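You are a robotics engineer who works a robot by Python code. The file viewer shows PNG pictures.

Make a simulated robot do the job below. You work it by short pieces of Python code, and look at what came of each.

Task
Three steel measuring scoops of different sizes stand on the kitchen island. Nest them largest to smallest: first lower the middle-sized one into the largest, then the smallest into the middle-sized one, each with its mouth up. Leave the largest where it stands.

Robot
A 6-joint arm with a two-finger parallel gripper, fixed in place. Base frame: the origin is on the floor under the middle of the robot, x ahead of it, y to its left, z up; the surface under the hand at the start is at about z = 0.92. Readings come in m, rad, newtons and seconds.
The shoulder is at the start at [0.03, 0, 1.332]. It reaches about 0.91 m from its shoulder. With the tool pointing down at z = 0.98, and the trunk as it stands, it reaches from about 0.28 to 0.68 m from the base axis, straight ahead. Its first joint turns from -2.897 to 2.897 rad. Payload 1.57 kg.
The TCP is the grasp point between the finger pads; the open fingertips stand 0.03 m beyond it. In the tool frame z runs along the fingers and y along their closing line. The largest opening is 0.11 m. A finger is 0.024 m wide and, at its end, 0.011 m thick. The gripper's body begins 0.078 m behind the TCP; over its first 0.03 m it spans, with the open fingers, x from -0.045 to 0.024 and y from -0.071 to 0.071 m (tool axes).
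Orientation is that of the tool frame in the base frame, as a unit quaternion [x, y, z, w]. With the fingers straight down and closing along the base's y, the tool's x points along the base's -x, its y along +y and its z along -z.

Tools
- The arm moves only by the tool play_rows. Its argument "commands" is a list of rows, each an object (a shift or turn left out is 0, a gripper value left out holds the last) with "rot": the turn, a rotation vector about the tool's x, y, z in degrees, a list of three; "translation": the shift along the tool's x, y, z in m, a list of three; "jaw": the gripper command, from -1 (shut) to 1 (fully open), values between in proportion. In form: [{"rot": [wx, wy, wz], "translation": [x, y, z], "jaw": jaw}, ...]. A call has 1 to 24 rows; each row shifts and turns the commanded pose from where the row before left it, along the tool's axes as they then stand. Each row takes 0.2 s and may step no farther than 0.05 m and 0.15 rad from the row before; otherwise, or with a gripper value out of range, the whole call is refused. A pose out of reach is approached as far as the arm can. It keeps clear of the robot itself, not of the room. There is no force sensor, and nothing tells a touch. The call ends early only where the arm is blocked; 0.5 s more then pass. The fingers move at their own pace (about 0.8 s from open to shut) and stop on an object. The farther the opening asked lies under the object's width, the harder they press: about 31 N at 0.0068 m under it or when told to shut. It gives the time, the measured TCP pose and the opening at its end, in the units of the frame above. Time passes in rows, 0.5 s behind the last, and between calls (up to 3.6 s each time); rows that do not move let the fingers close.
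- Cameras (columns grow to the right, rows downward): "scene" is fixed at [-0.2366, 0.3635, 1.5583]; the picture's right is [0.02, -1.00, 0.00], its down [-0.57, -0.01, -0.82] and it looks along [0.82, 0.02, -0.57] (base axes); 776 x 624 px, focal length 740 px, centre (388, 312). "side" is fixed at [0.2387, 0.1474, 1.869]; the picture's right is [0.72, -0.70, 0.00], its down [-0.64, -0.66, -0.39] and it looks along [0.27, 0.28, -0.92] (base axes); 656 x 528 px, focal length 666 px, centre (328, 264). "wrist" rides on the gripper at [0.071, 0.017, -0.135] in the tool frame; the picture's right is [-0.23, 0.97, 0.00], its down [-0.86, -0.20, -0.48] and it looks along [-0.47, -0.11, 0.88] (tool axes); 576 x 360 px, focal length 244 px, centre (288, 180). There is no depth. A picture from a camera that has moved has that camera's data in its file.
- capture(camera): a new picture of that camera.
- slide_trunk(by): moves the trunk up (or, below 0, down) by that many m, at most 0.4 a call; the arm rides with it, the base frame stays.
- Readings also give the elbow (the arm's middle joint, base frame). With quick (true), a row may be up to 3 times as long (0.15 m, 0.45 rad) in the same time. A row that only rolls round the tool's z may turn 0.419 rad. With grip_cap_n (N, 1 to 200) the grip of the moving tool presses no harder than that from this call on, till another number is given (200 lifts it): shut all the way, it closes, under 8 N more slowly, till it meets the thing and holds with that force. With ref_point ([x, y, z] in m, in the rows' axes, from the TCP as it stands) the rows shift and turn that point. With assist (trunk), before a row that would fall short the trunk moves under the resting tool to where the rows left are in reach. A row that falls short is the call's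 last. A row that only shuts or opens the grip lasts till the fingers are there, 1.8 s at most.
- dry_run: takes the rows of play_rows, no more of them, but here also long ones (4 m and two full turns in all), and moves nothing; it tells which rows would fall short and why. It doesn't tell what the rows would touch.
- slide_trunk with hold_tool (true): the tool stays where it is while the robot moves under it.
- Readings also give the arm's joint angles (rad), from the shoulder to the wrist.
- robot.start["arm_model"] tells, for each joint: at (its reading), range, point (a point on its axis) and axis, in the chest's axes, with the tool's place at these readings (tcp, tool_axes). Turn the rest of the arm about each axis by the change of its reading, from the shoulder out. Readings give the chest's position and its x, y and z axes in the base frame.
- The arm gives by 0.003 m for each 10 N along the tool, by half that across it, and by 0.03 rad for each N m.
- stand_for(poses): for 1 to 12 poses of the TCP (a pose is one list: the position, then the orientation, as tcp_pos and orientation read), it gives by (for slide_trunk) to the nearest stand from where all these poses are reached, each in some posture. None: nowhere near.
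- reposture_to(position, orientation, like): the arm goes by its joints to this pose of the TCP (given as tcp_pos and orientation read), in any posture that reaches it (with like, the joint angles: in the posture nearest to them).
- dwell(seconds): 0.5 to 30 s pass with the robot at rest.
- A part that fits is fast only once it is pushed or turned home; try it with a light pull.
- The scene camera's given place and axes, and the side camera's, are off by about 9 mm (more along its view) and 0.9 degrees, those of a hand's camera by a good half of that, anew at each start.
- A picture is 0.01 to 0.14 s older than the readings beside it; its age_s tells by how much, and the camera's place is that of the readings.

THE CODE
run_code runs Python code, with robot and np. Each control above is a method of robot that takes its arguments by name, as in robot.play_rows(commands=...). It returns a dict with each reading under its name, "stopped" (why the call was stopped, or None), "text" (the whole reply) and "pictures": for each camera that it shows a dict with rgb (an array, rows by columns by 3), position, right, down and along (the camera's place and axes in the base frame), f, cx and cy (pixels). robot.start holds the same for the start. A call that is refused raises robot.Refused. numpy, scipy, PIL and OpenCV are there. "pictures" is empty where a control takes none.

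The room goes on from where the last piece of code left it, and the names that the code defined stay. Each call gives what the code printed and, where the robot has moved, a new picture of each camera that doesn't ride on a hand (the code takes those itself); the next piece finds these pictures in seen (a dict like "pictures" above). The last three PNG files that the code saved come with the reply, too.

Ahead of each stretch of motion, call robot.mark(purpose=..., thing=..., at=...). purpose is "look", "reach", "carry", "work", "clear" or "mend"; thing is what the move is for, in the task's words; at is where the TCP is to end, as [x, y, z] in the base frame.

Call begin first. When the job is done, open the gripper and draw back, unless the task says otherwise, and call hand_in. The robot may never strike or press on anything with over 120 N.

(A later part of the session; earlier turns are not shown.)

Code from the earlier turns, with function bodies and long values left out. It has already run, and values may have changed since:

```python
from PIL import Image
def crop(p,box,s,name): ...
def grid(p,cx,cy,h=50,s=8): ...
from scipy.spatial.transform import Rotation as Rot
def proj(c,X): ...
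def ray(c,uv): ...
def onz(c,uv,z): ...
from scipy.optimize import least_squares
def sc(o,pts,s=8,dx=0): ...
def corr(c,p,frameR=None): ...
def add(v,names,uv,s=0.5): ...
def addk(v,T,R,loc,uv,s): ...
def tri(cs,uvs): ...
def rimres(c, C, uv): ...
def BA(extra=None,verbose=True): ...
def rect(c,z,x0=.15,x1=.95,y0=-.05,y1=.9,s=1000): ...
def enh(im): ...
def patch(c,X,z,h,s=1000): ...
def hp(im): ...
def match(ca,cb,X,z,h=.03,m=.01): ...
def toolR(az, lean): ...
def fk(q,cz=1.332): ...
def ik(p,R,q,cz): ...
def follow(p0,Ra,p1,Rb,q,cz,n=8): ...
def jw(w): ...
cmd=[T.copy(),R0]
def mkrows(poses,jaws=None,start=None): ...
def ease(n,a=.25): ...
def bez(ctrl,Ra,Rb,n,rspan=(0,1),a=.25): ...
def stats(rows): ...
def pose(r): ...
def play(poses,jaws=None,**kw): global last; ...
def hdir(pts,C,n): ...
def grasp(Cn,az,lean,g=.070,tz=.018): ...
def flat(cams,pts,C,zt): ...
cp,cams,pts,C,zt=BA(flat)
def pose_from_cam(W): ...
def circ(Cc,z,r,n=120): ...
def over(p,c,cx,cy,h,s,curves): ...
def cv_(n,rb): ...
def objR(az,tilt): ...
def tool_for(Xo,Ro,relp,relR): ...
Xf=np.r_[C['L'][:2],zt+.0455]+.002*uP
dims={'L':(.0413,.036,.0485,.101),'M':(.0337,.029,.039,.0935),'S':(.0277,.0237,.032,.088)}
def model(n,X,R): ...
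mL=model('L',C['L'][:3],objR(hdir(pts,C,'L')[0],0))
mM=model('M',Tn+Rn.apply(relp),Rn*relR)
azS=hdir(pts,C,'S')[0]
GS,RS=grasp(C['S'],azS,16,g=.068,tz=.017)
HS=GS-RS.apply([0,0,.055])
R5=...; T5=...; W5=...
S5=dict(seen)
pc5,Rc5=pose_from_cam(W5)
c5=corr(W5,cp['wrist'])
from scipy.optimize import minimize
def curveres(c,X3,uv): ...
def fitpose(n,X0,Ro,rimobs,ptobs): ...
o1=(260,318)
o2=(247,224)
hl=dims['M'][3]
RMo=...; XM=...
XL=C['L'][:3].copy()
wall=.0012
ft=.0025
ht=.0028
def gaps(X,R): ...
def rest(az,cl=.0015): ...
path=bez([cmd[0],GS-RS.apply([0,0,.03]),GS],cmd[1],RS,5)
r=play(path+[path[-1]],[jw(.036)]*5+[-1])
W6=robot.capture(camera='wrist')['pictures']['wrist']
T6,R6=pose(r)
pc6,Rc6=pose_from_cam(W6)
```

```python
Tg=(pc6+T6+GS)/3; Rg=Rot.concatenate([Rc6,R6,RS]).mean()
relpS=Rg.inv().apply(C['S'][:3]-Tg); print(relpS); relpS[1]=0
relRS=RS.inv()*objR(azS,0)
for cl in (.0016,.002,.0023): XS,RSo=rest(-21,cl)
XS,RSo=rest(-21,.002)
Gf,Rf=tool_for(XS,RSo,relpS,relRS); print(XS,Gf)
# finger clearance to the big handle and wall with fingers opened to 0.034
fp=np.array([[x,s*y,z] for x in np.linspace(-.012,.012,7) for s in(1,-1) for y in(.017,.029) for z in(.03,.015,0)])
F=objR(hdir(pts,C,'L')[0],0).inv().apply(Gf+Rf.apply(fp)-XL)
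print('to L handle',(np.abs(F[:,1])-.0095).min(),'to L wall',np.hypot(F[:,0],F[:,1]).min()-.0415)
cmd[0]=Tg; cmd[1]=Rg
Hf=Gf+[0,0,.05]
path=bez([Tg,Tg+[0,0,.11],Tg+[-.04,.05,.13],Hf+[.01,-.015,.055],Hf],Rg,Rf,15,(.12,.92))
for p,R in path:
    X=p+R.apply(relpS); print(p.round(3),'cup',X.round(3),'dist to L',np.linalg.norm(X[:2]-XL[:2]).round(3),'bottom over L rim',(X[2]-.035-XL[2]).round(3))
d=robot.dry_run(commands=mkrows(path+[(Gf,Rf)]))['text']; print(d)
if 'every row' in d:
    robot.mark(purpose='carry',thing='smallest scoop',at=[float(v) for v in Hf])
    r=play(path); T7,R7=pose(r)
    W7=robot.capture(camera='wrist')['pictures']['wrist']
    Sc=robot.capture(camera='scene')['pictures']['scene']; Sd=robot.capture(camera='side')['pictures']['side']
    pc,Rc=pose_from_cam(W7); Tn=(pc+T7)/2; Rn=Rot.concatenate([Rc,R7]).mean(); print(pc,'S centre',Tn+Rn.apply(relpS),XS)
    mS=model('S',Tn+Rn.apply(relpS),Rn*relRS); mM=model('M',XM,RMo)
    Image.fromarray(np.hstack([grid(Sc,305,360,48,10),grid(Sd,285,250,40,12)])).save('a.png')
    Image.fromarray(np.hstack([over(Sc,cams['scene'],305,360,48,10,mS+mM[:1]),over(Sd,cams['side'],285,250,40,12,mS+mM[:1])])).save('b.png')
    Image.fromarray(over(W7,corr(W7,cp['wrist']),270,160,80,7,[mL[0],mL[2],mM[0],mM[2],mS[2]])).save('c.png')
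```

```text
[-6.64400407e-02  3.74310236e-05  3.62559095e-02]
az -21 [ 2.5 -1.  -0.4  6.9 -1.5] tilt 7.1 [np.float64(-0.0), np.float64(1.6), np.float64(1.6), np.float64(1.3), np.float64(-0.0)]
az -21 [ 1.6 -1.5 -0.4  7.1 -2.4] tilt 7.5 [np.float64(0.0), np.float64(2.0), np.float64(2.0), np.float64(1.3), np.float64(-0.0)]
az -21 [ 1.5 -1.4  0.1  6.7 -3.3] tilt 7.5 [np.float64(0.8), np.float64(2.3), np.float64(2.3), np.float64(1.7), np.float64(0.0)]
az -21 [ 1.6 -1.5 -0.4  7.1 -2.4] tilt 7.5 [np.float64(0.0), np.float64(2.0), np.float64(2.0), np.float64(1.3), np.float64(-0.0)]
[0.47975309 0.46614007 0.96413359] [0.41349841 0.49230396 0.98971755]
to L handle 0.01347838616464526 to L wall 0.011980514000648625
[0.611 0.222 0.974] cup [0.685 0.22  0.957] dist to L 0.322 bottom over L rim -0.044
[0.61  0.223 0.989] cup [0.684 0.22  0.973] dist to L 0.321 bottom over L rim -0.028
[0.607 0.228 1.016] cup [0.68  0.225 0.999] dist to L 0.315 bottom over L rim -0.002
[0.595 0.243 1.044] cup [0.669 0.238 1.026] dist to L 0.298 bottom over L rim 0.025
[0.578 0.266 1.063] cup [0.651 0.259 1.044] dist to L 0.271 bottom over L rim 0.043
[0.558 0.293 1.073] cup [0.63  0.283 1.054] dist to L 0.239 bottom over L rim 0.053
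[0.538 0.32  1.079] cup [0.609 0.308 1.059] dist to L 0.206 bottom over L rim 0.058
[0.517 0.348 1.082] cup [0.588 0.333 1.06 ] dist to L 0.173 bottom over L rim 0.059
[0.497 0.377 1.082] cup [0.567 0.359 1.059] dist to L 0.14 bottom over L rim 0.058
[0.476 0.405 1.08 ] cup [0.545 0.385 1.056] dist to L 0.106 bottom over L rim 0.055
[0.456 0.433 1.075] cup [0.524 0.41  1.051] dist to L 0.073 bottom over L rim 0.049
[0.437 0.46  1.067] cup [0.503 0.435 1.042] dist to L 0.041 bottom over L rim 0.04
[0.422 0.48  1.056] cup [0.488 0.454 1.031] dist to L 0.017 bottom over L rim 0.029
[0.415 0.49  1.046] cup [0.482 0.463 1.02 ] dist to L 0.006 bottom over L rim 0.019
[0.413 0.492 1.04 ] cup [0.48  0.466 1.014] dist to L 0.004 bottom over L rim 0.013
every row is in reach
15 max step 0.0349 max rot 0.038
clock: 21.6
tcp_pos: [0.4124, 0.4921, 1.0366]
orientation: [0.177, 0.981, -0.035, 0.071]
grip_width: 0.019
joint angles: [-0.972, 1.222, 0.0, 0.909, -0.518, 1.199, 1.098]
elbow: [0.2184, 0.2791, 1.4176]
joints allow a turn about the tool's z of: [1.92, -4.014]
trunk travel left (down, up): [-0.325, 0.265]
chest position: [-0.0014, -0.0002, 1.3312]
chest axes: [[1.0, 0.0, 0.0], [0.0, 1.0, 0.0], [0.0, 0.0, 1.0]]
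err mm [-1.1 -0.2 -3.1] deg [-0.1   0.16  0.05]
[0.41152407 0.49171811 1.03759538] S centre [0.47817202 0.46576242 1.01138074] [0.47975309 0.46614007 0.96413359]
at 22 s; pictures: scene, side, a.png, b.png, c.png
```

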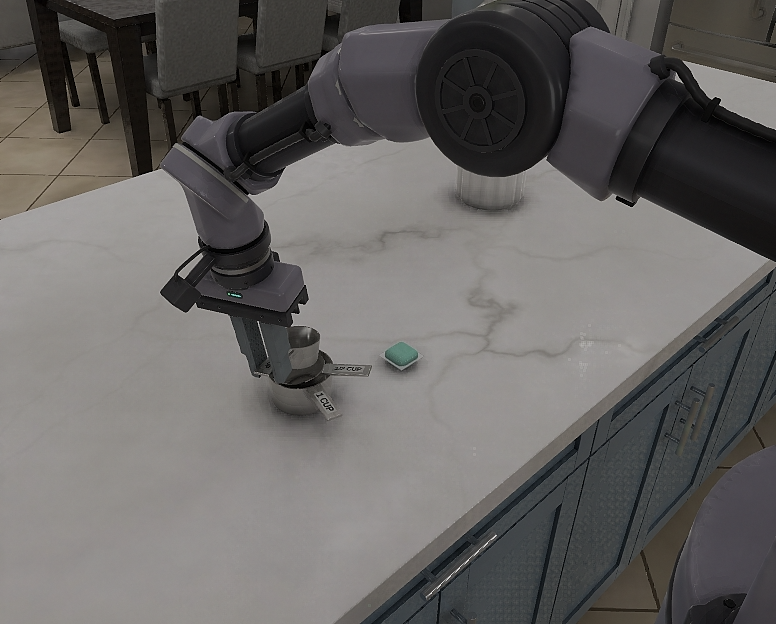

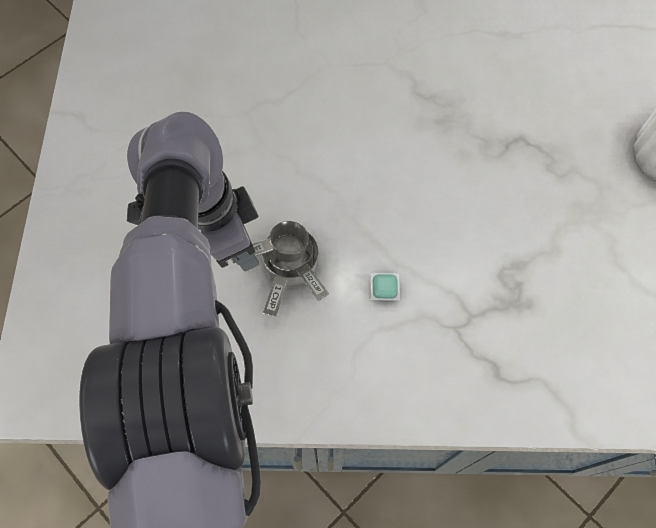

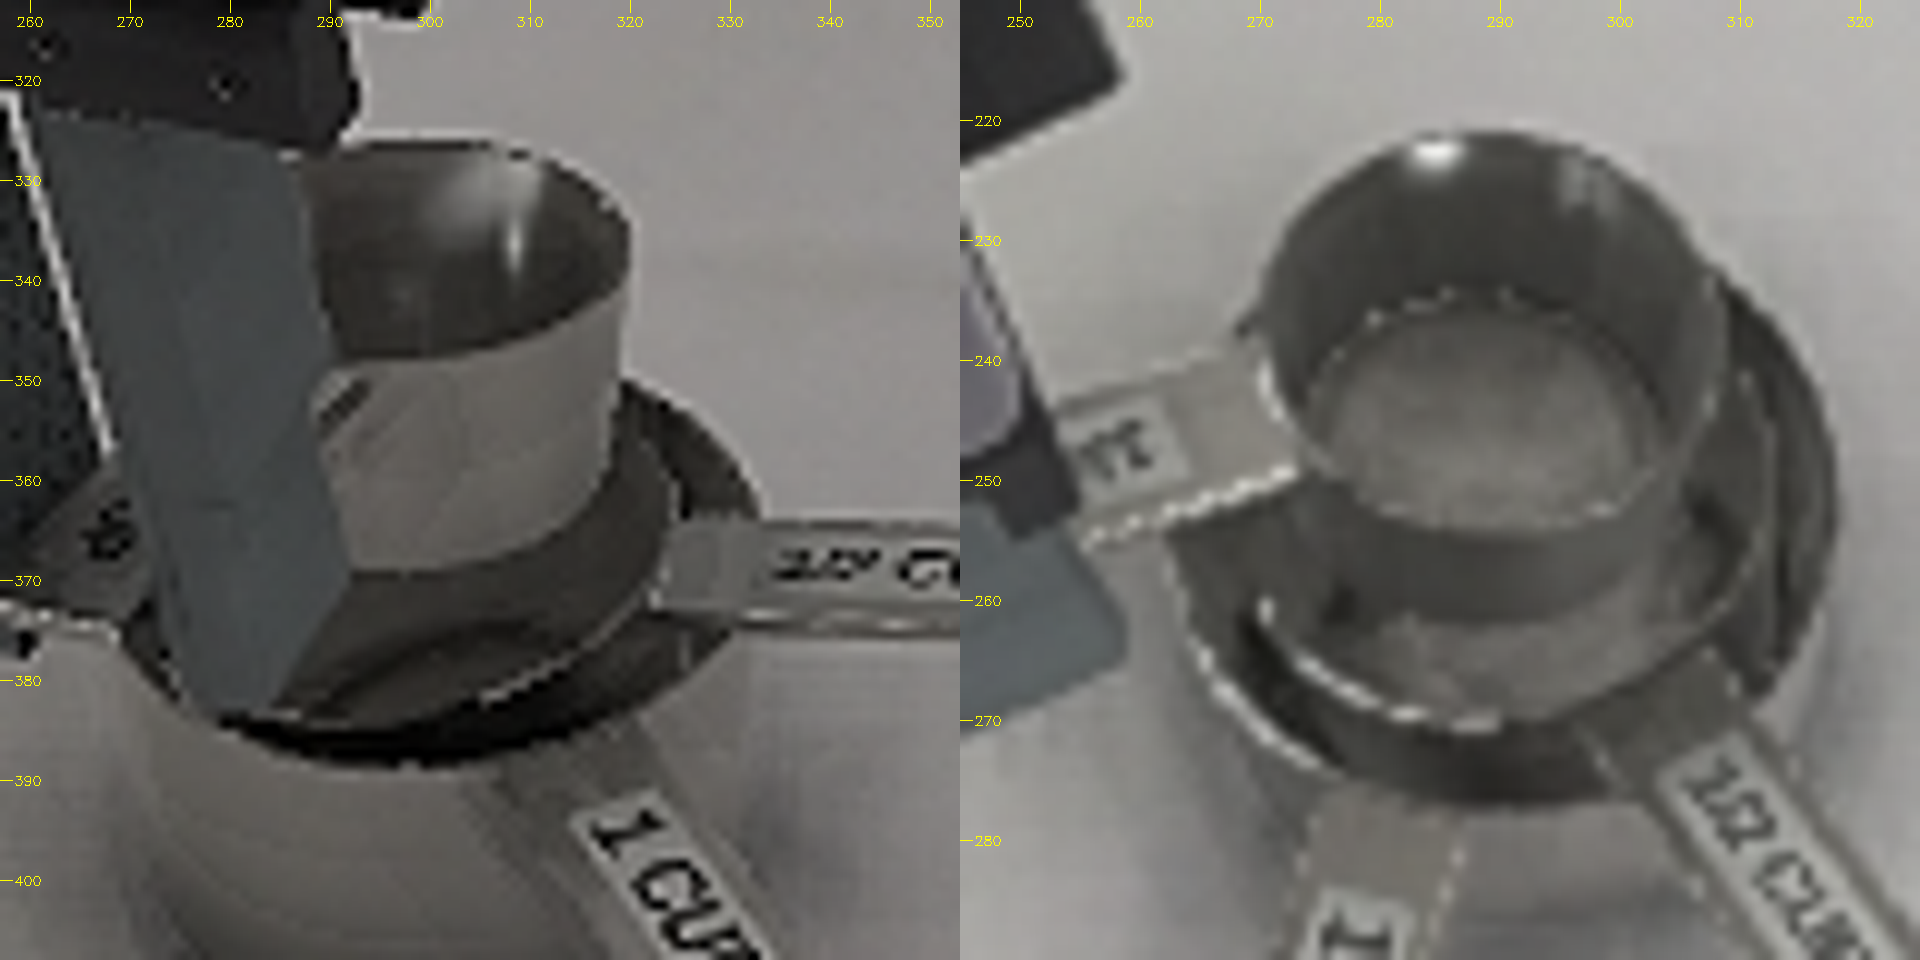

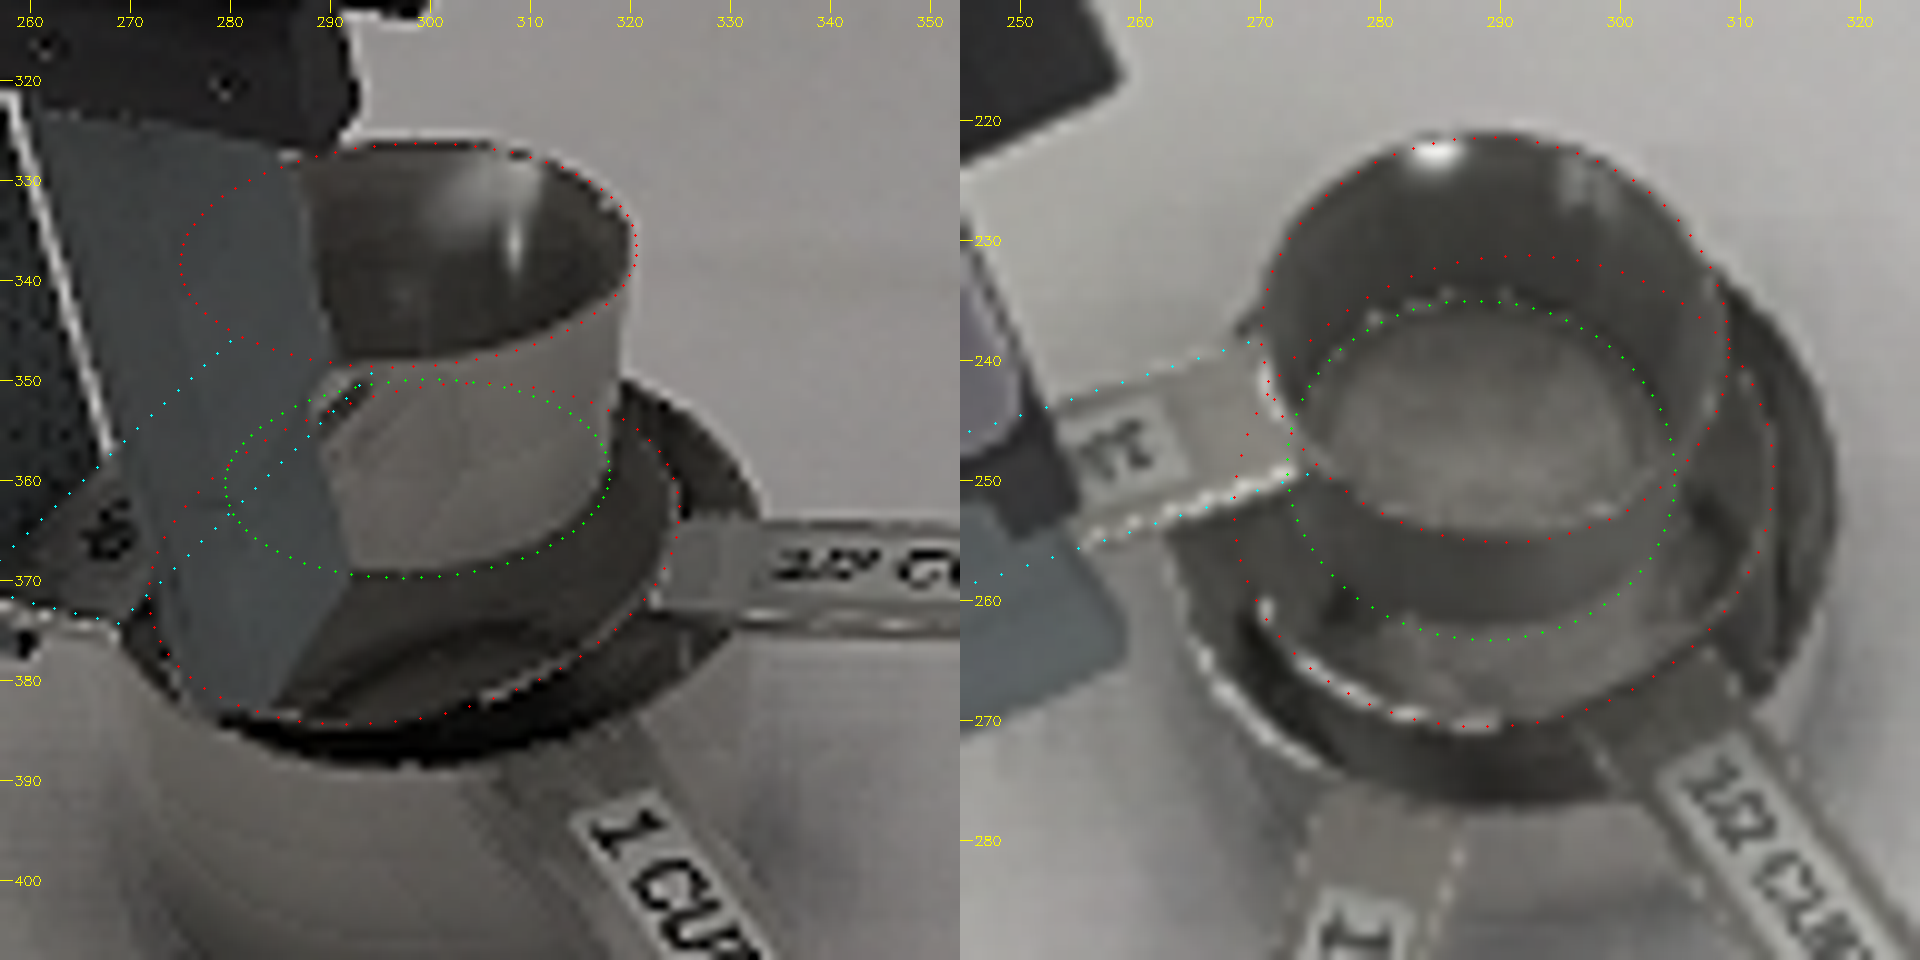

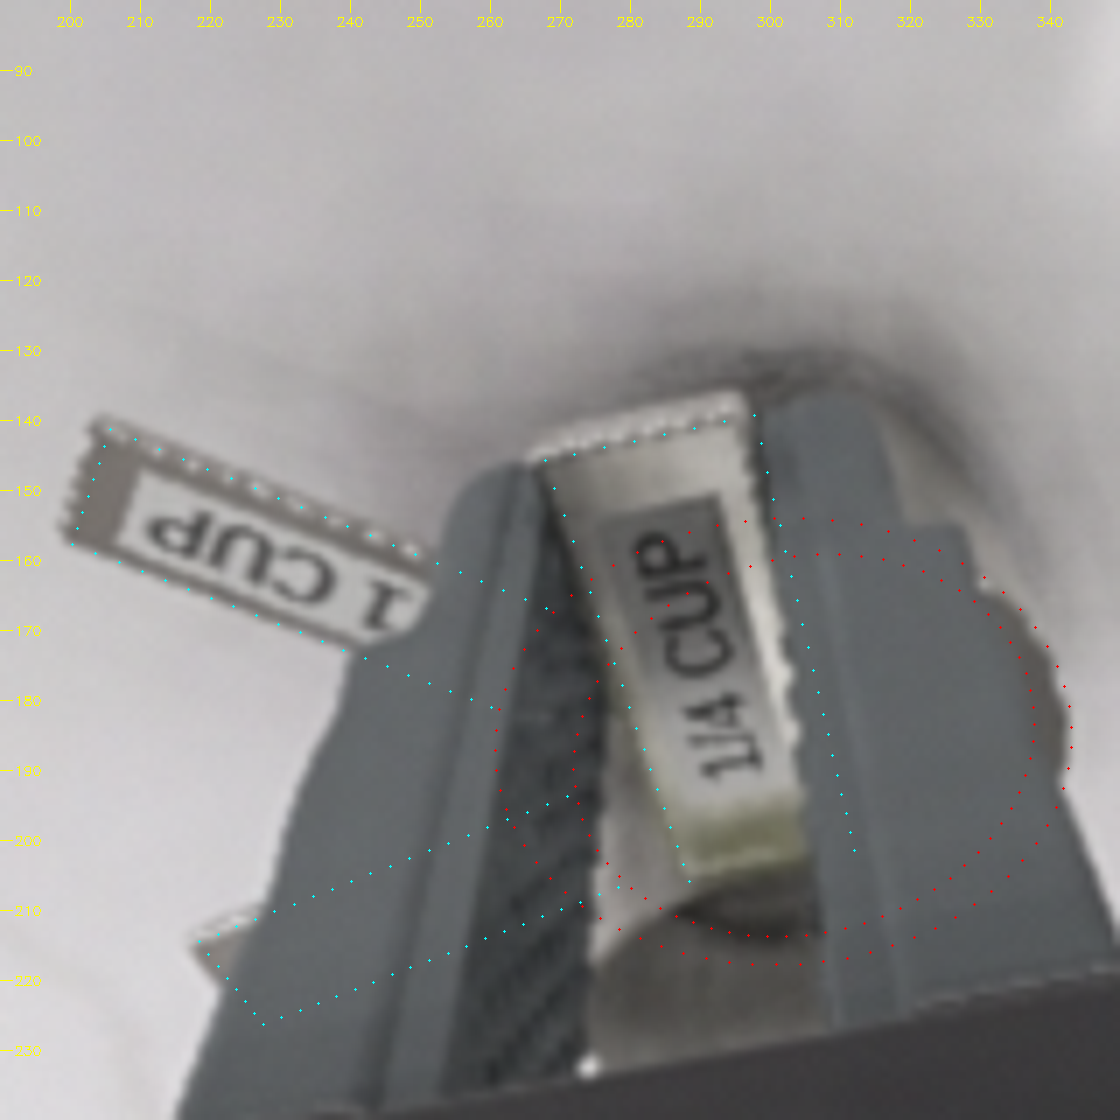

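```python
o1=(257,312);o2=(245,210)
Xn,Rno=fitpose('S',Tn+Rn.apply(relpS),Rn*relRS,
 [(cams['scene'],sc(o1,[(350,146),(430,141),(510,150),(580,178),(625,220),(628,275),(590,315),(520,348),(430,364),(350,365)])),
  (cams['side'],sc(o2,[(1262,330),(1285,245),(1350,172),(1430,137),(1500,131),(1590,157),(1670,215),(1720,300),(1718,400),(1680,470),(1600,522),(1500,538),(1400,520),(1320,475),(1275,410)],12,960))],
 [(cams['scene'],[-dims['S'][3],-.0093,0],sc(o1,[(115,628)])[0])])
Xest=(Xn+Tn+Rn.apply(relpS))/2; print(Xest)
delta=XS+[0,0,.0004]-Xest; print(delta)
cmd[0]=Tn.copy(); cmd[1]=Rf
Gf2=Tn+delta*[.75,1,1]
path=bez([cmd[0],Gf2+[0,0,.035],Gf2],cmd[1],Rf,7,a=.4)
robot.mark(purpose='carry',thing='smallest scoop',at=[float(v) for v in Gf2])
r=play(path); T8,R8=pose(r)
W8=robot.capture(camera='wrist')['pictures']['wrist']
Sc=robot.capture(camera='scene')['pictures']['scene']; Sd=robot.capture(camera='side')['pictures']['side']
pc,Rc=pose_from_cam(W8); Tn=(pc+T8)/2; Rn=Rot.concatenate([Rc,R8]).mean(); print(pc,'S centre',Tn+Rn.apply(relpS),XS)
mS=model('S',XS,RSo)
Image.fromarray(np.hstack([grid(Sc,305,375,48,10),grid(Sd,285,255,40,12)])).save('a.png')
Image.fromarray(np.hstack([over(Sc,cams['scene'],305,375,48,10,[mS[0],mS[2],mM[0],mM[2],mL[0]]),over(Sd,cams['side'],285,255,40,12,[mS[0],mS[2],mM[0],mM[2],mL[0]])])).save('b.png')
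Image.fromarray(over(W8,corr(W8,cp['wrist']),270,175,80,7,[mL[0],mL[2],mM[0],mM[2],mS[2]])).save('c.png')
```

```text
S [0.4764 0.4588 1.0079] [-24.1  -3.2  11.2] rms 4.63
[0.47728294 0.46230263 1.00965164]
[ 0.00247015  0.00383745 -0.04511805]
7 max step 0.0099 max rot 0.0
clock: 23.3
tcp_pos: [0.4145, 0.4963, 0.9926]
orientation: [0.177, 0.981, -0.035, 0.072]
grip_width: 0.019
joint angles: [-0.974, 1.333, 0.0, 0.822, -0.513, 1.173, 1.114]
elbow: [0.2238, 0.2837, 1.3774]
joints allow a turn about the tool's z of: [1.745, -4.014]
trunk travel left (down, up): [-0.325, 0.265]
chest position: [-0.0014, -0.0002, 1.3312]
chest axes: [[1.0, 0.0, 0.0], [0.0, 1.0, 0.0], [0.0, 0.0, 1.0]]
err mm [0.7 0.6 0.6] deg [-0.12  0.05  0.06]
[0.41261382 0.4960181  0.99346609] S centre [0.47981831 0.46997196 0.96749028] [0.47975309 0.46614007 0.96413359]
at 23 s; pictures: scene, side, a.png, b.png, c.png
```

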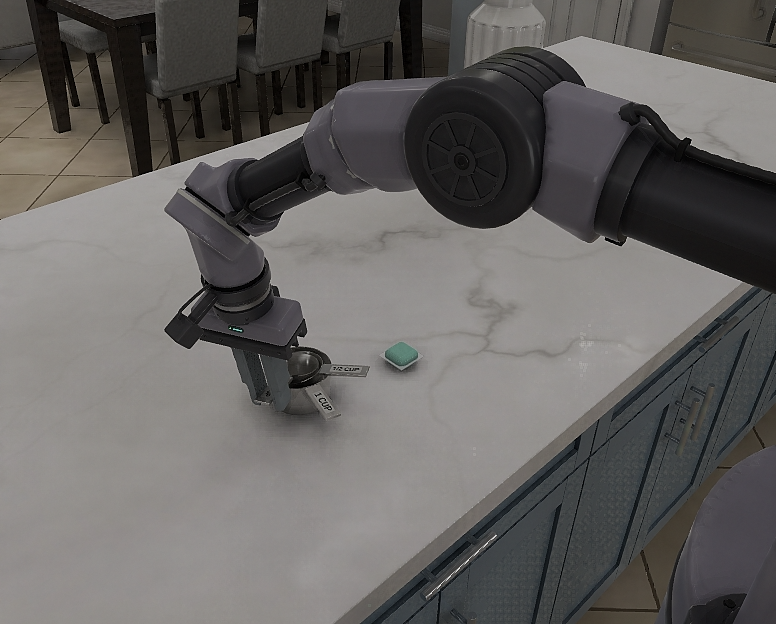

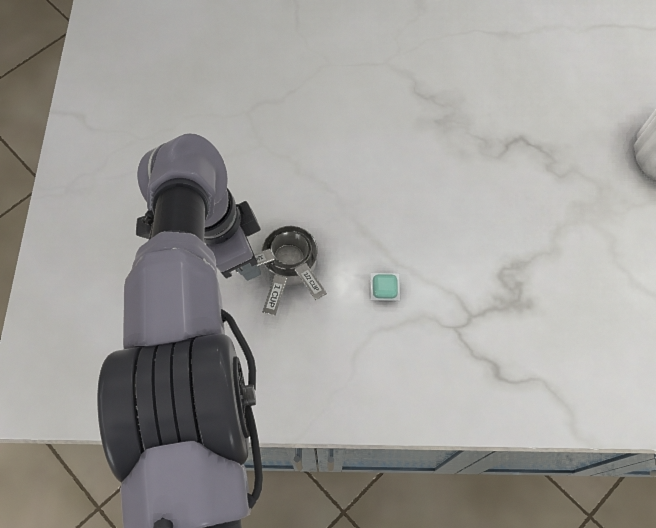

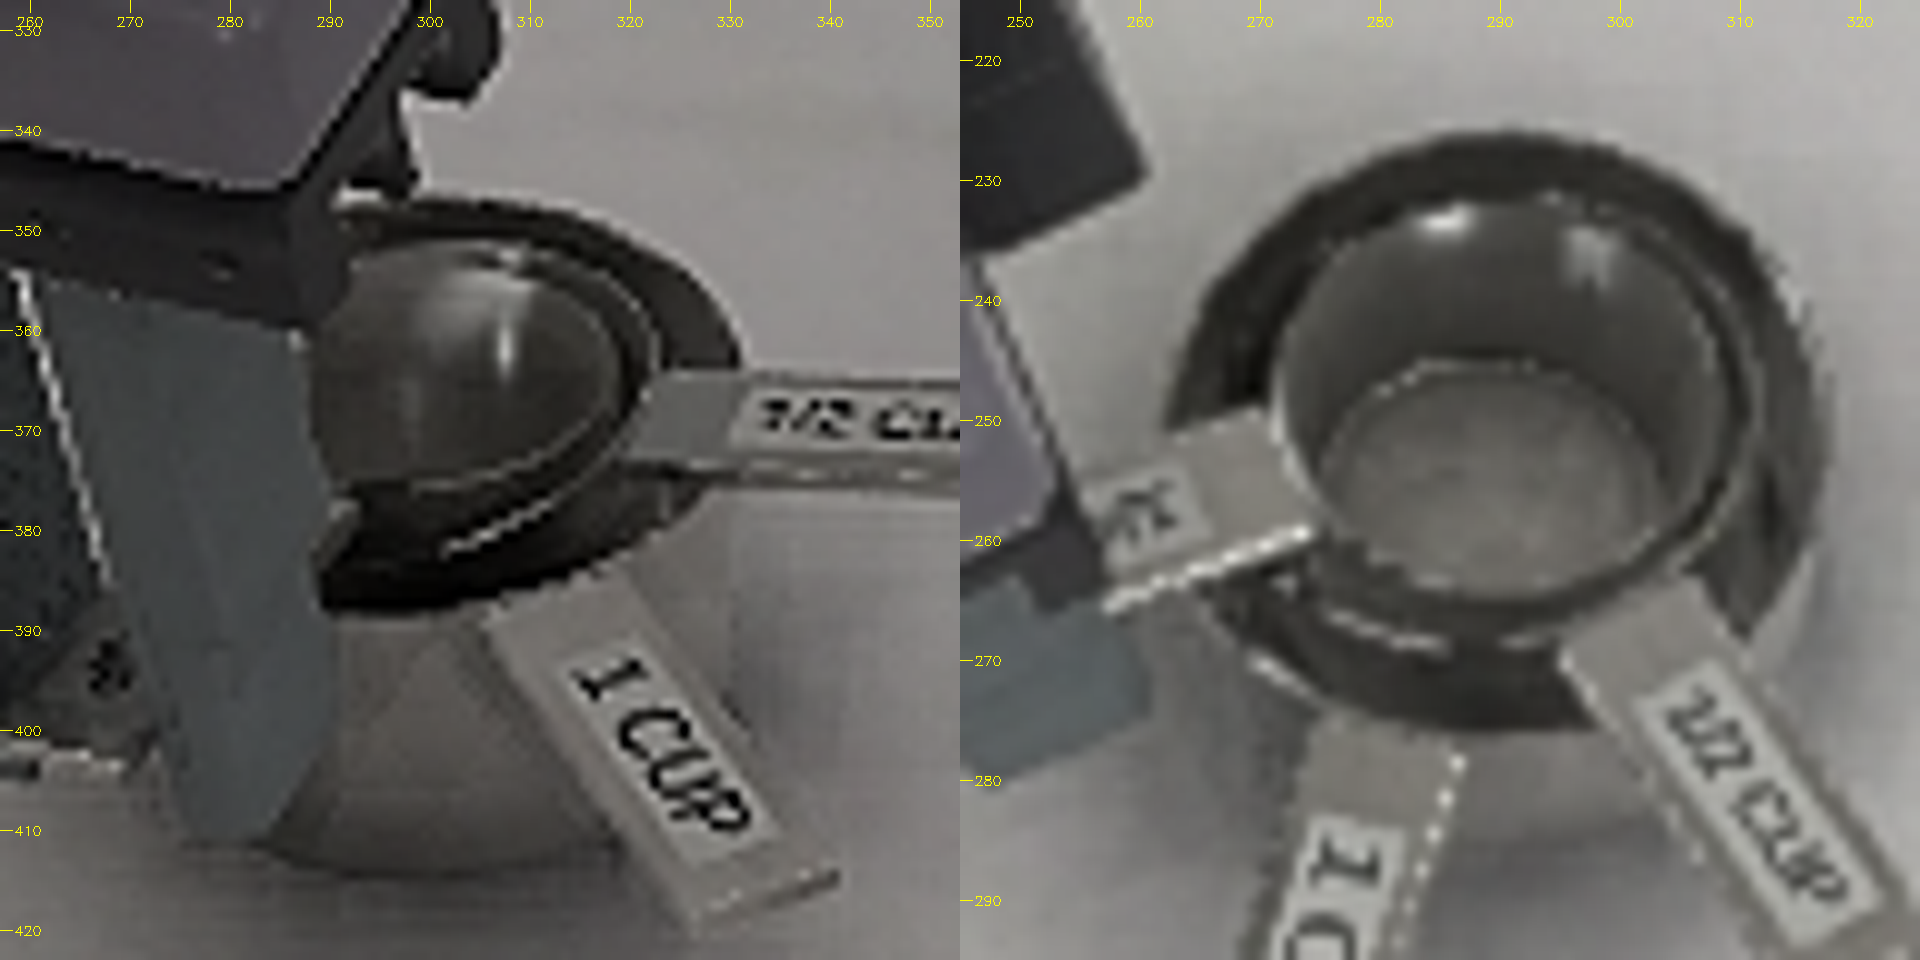

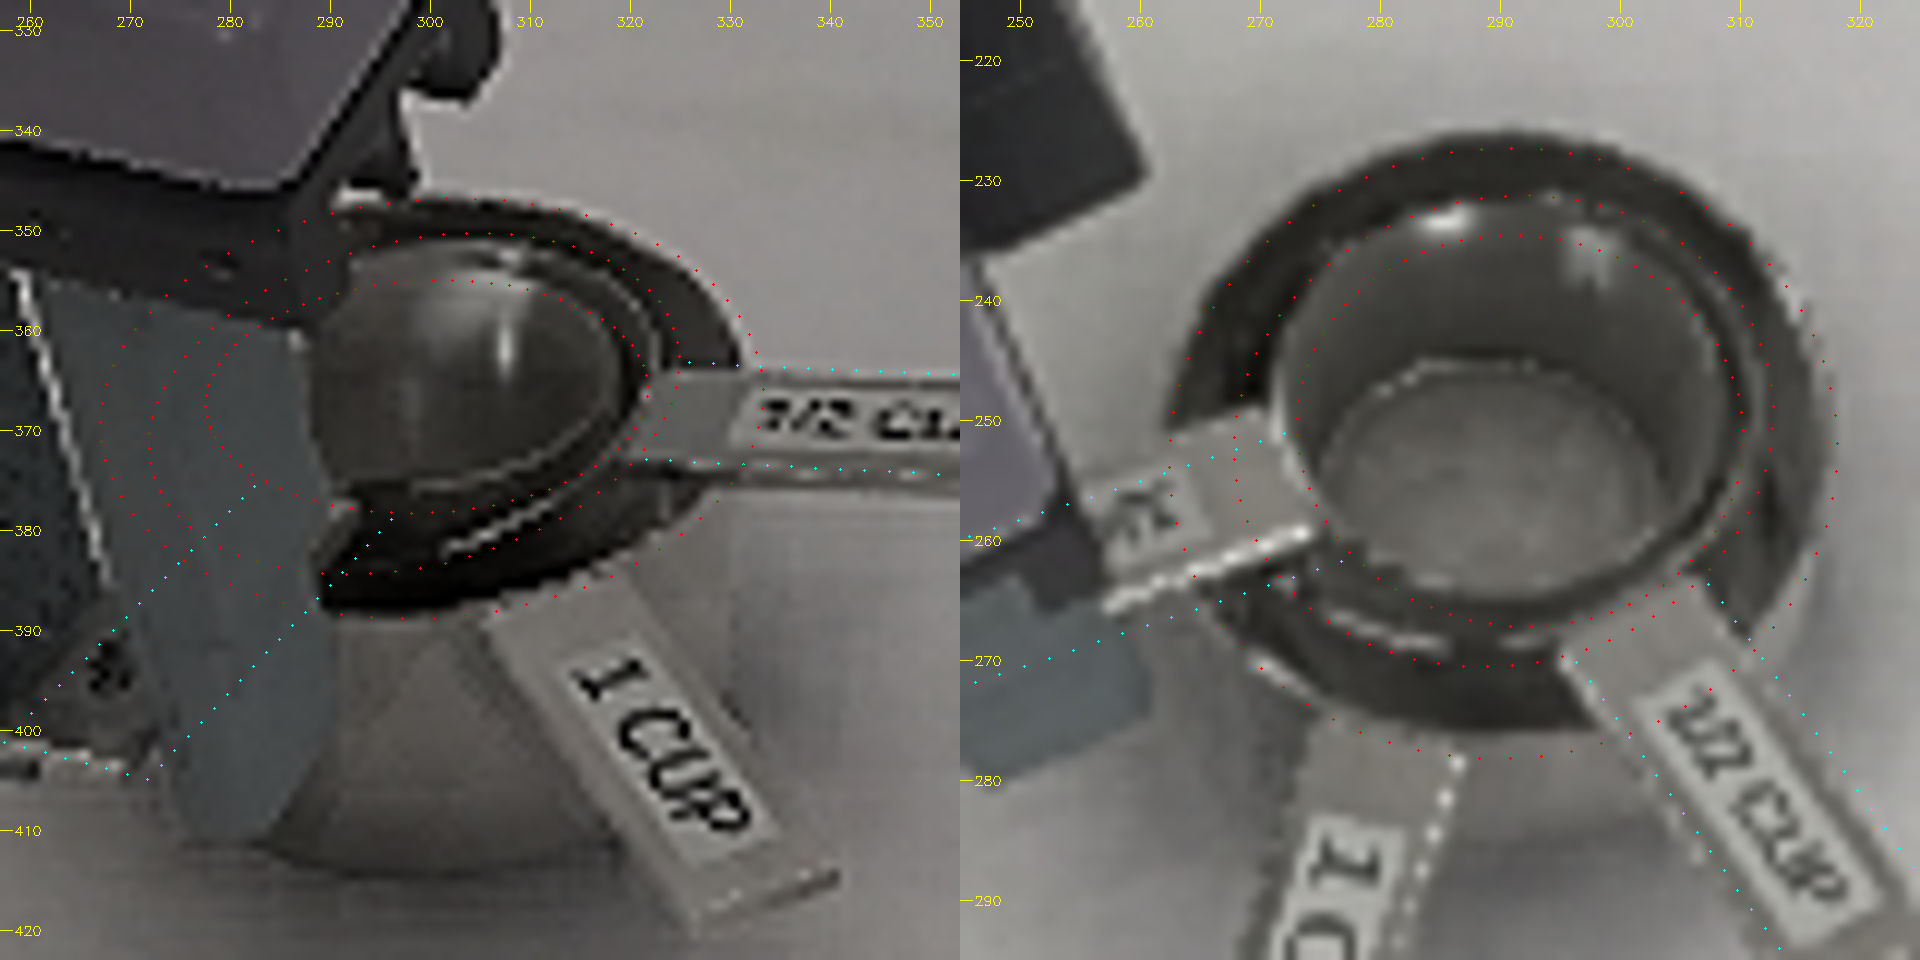

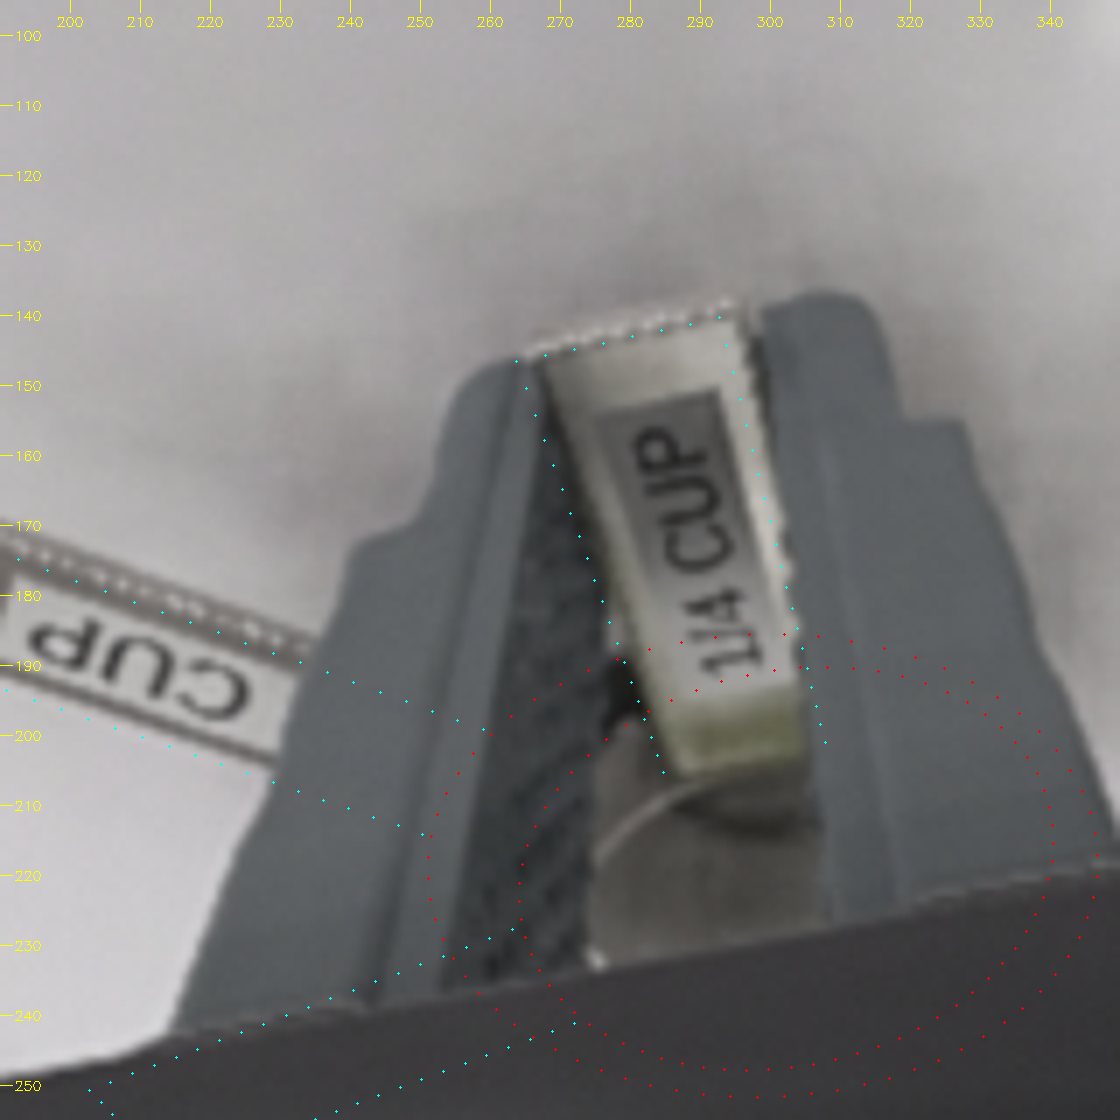

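```python
Gf3=cmd[0]+[0,-.0013,-.0028]
robot.mark(purpose='carry',thing='smallest scoop',at=[float(v) for v in Gf3])
r=play(bez([cmd[0],Gf3],cmd[1],Rf,2)); T9,R9=pose(r)
W9=robot.capture(camera='wrist')['pictures']['wrist']
Sc=robot.capture(camera='scene')['pictures']['scene']; Sd=robot.capture(camera='side')['pictures']['side']
pc,Rc=pose_from_cam(W9); Tn=(pc+T9)/2; Rn=Rot.concatenate([Rc,R9]).mean(); print(pc,'S centre',Tn+Rn.apply(relpS),XS)
Image.fromarray(np.hstack([grid(Sc,305,375,48,10),grid(Sd,285,255,40,12)])).save('a.png')
```

```text
2 max step 0.0015 max rot 0.0
clock: 24.0
tcp_pos: [0.4149, 0.4937, 0.9902]
orientation: [0.176, 0.981, -0.034, 0.075]
grip_width: 0.019
joint angles: [-0.972, 1.333, 0.0, 0.829, -0.515, 1.161, 1.121]
elbow: [0.2203, 0.283, 1.378]
joints allow a turn about the tool's z of: [1.745, -4.014]
trunk travel left (down, up): [-0.325, 0.265]
chest position: [-0.0017, -0.0002, 1.3312]
chest axes: [[1.0, 0.0, 0.0002], [0.0, 1.0, 0.0], [-0.0002, 0.0, 1.0]]
err mm [ 1.1 -0.7  1. ] deg [-0.08 -0.31  0.19]
[0.41501494 0.49467978 0.99097838] S centre [0.48143999 0.46823391 0.96538737] [0.47975309 0.46614007 0.96413359]
at 24 s; pictures: scene, side, a.png
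```

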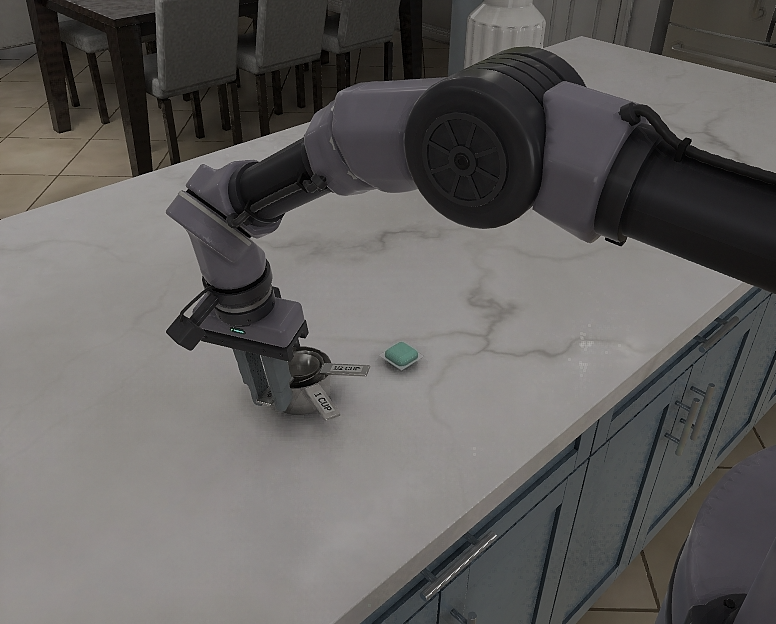

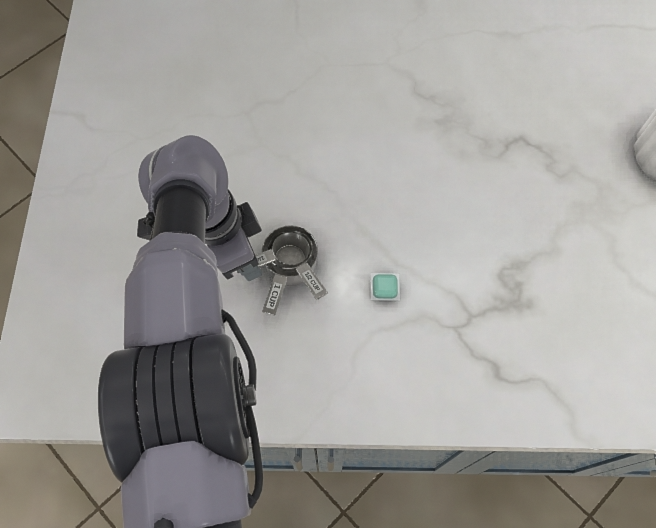

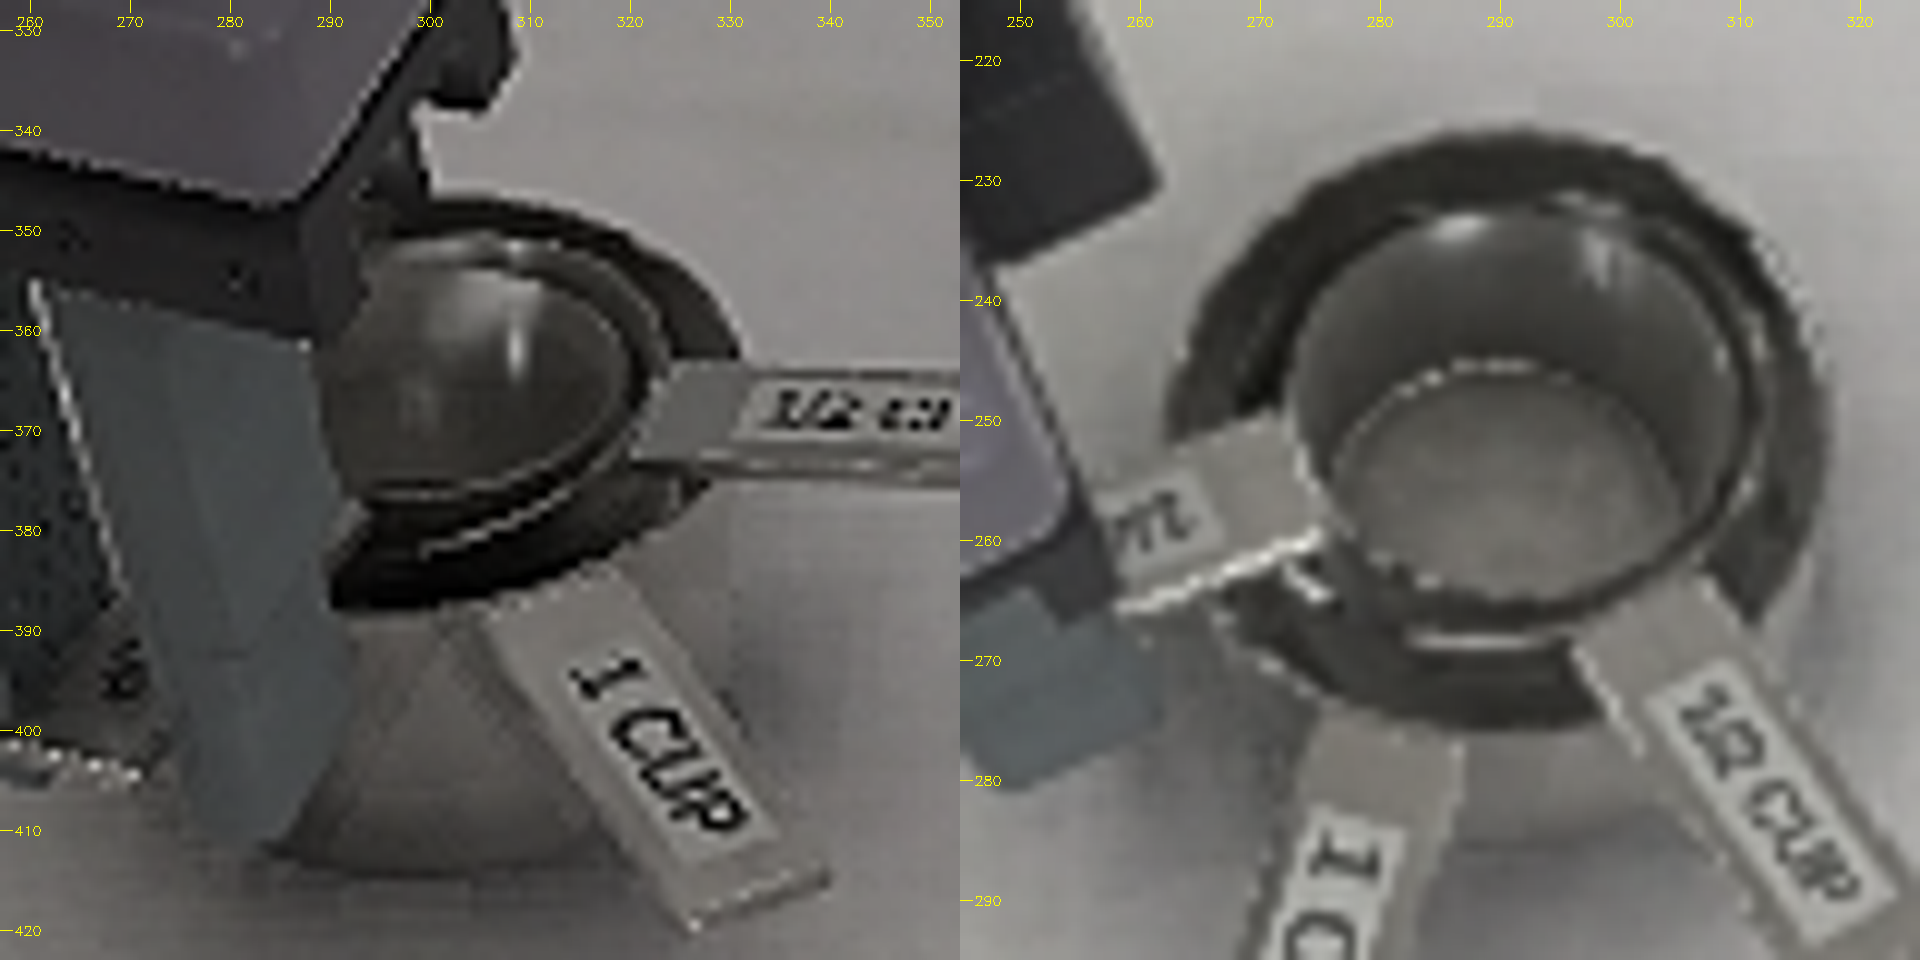

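```python
p0,Ra=cmd[0].copy(),cmd[1]
U=p0-Ra.apply([0,0,.09]); E=p0+[-.05,.012,.17]
path=[(p0,Ra)]+bez([p0,U,E],Ra,Ra,8)
print(robot.dry_run(commands=mkrows(path))['text'], [round(p[2]-p0[2],3) for p,_ in path])
robot.mark(purpose='clear',thing='smallest scoop',at=[float(v) for v in E])
r=play(path,[jw(.036)]*4+[1.0]*5)
Wz=robot.capture(camera='wrist')['pictures']['wrist']
Sc=robot.capture(camera='scene')['pictures']['scene']; Sd=robot.capture(camera='side')['pictures']['side']
Image.fromarray(np.hstack([over(Sc,cams['scene'],312,380,64,7,[mL[0],mL[2]]),over(Sd,cams['side'],282,268,56,8,[mL[0],mL[2]])])).save('a.png')
Image.fromarray(grid(Wz,290,145,60,9)).save('b.png')
```

```text
every row is in reach [np.float64(0.0), np.float64(0.009), np.float64(0.032), np.float64(0.06), np.float64(0.087), np.float64(0.114), np.float64(0.14), np.float64(0.162), np.float64(0.17)]
9 max step 0.0283 max rot 0.0
clock: 26.7
tcp_pos: [0.3631, 0.5059, 1.1595]
orientation: [0.174, 0.981, -0.032, 0.074]
grip_width: 0.1099
joint angles: [-1.052, 0.965, 0.0, 1.033, -0.567, 1.37, 1.087]
elbow: [0.179, 0.2613, 1.4963]
joints allow a turn about the tool's z of: [1.92, -4.014]
trunk travel left (down, up): [-0.325, 0.265]
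chest position: [-0.0014, -0.0001, 1.3312]
chest axes: [[1.0, 0.0, 0.0], [0.0, 1.0, -0.0001], [0.0, 0.0001, 1.0]]
err mm [-0.7 -0.5  0.3] deg [ 0.15 -0.23  0.43]
at 27 s; pictures: scene, side, a.png, b.png
```

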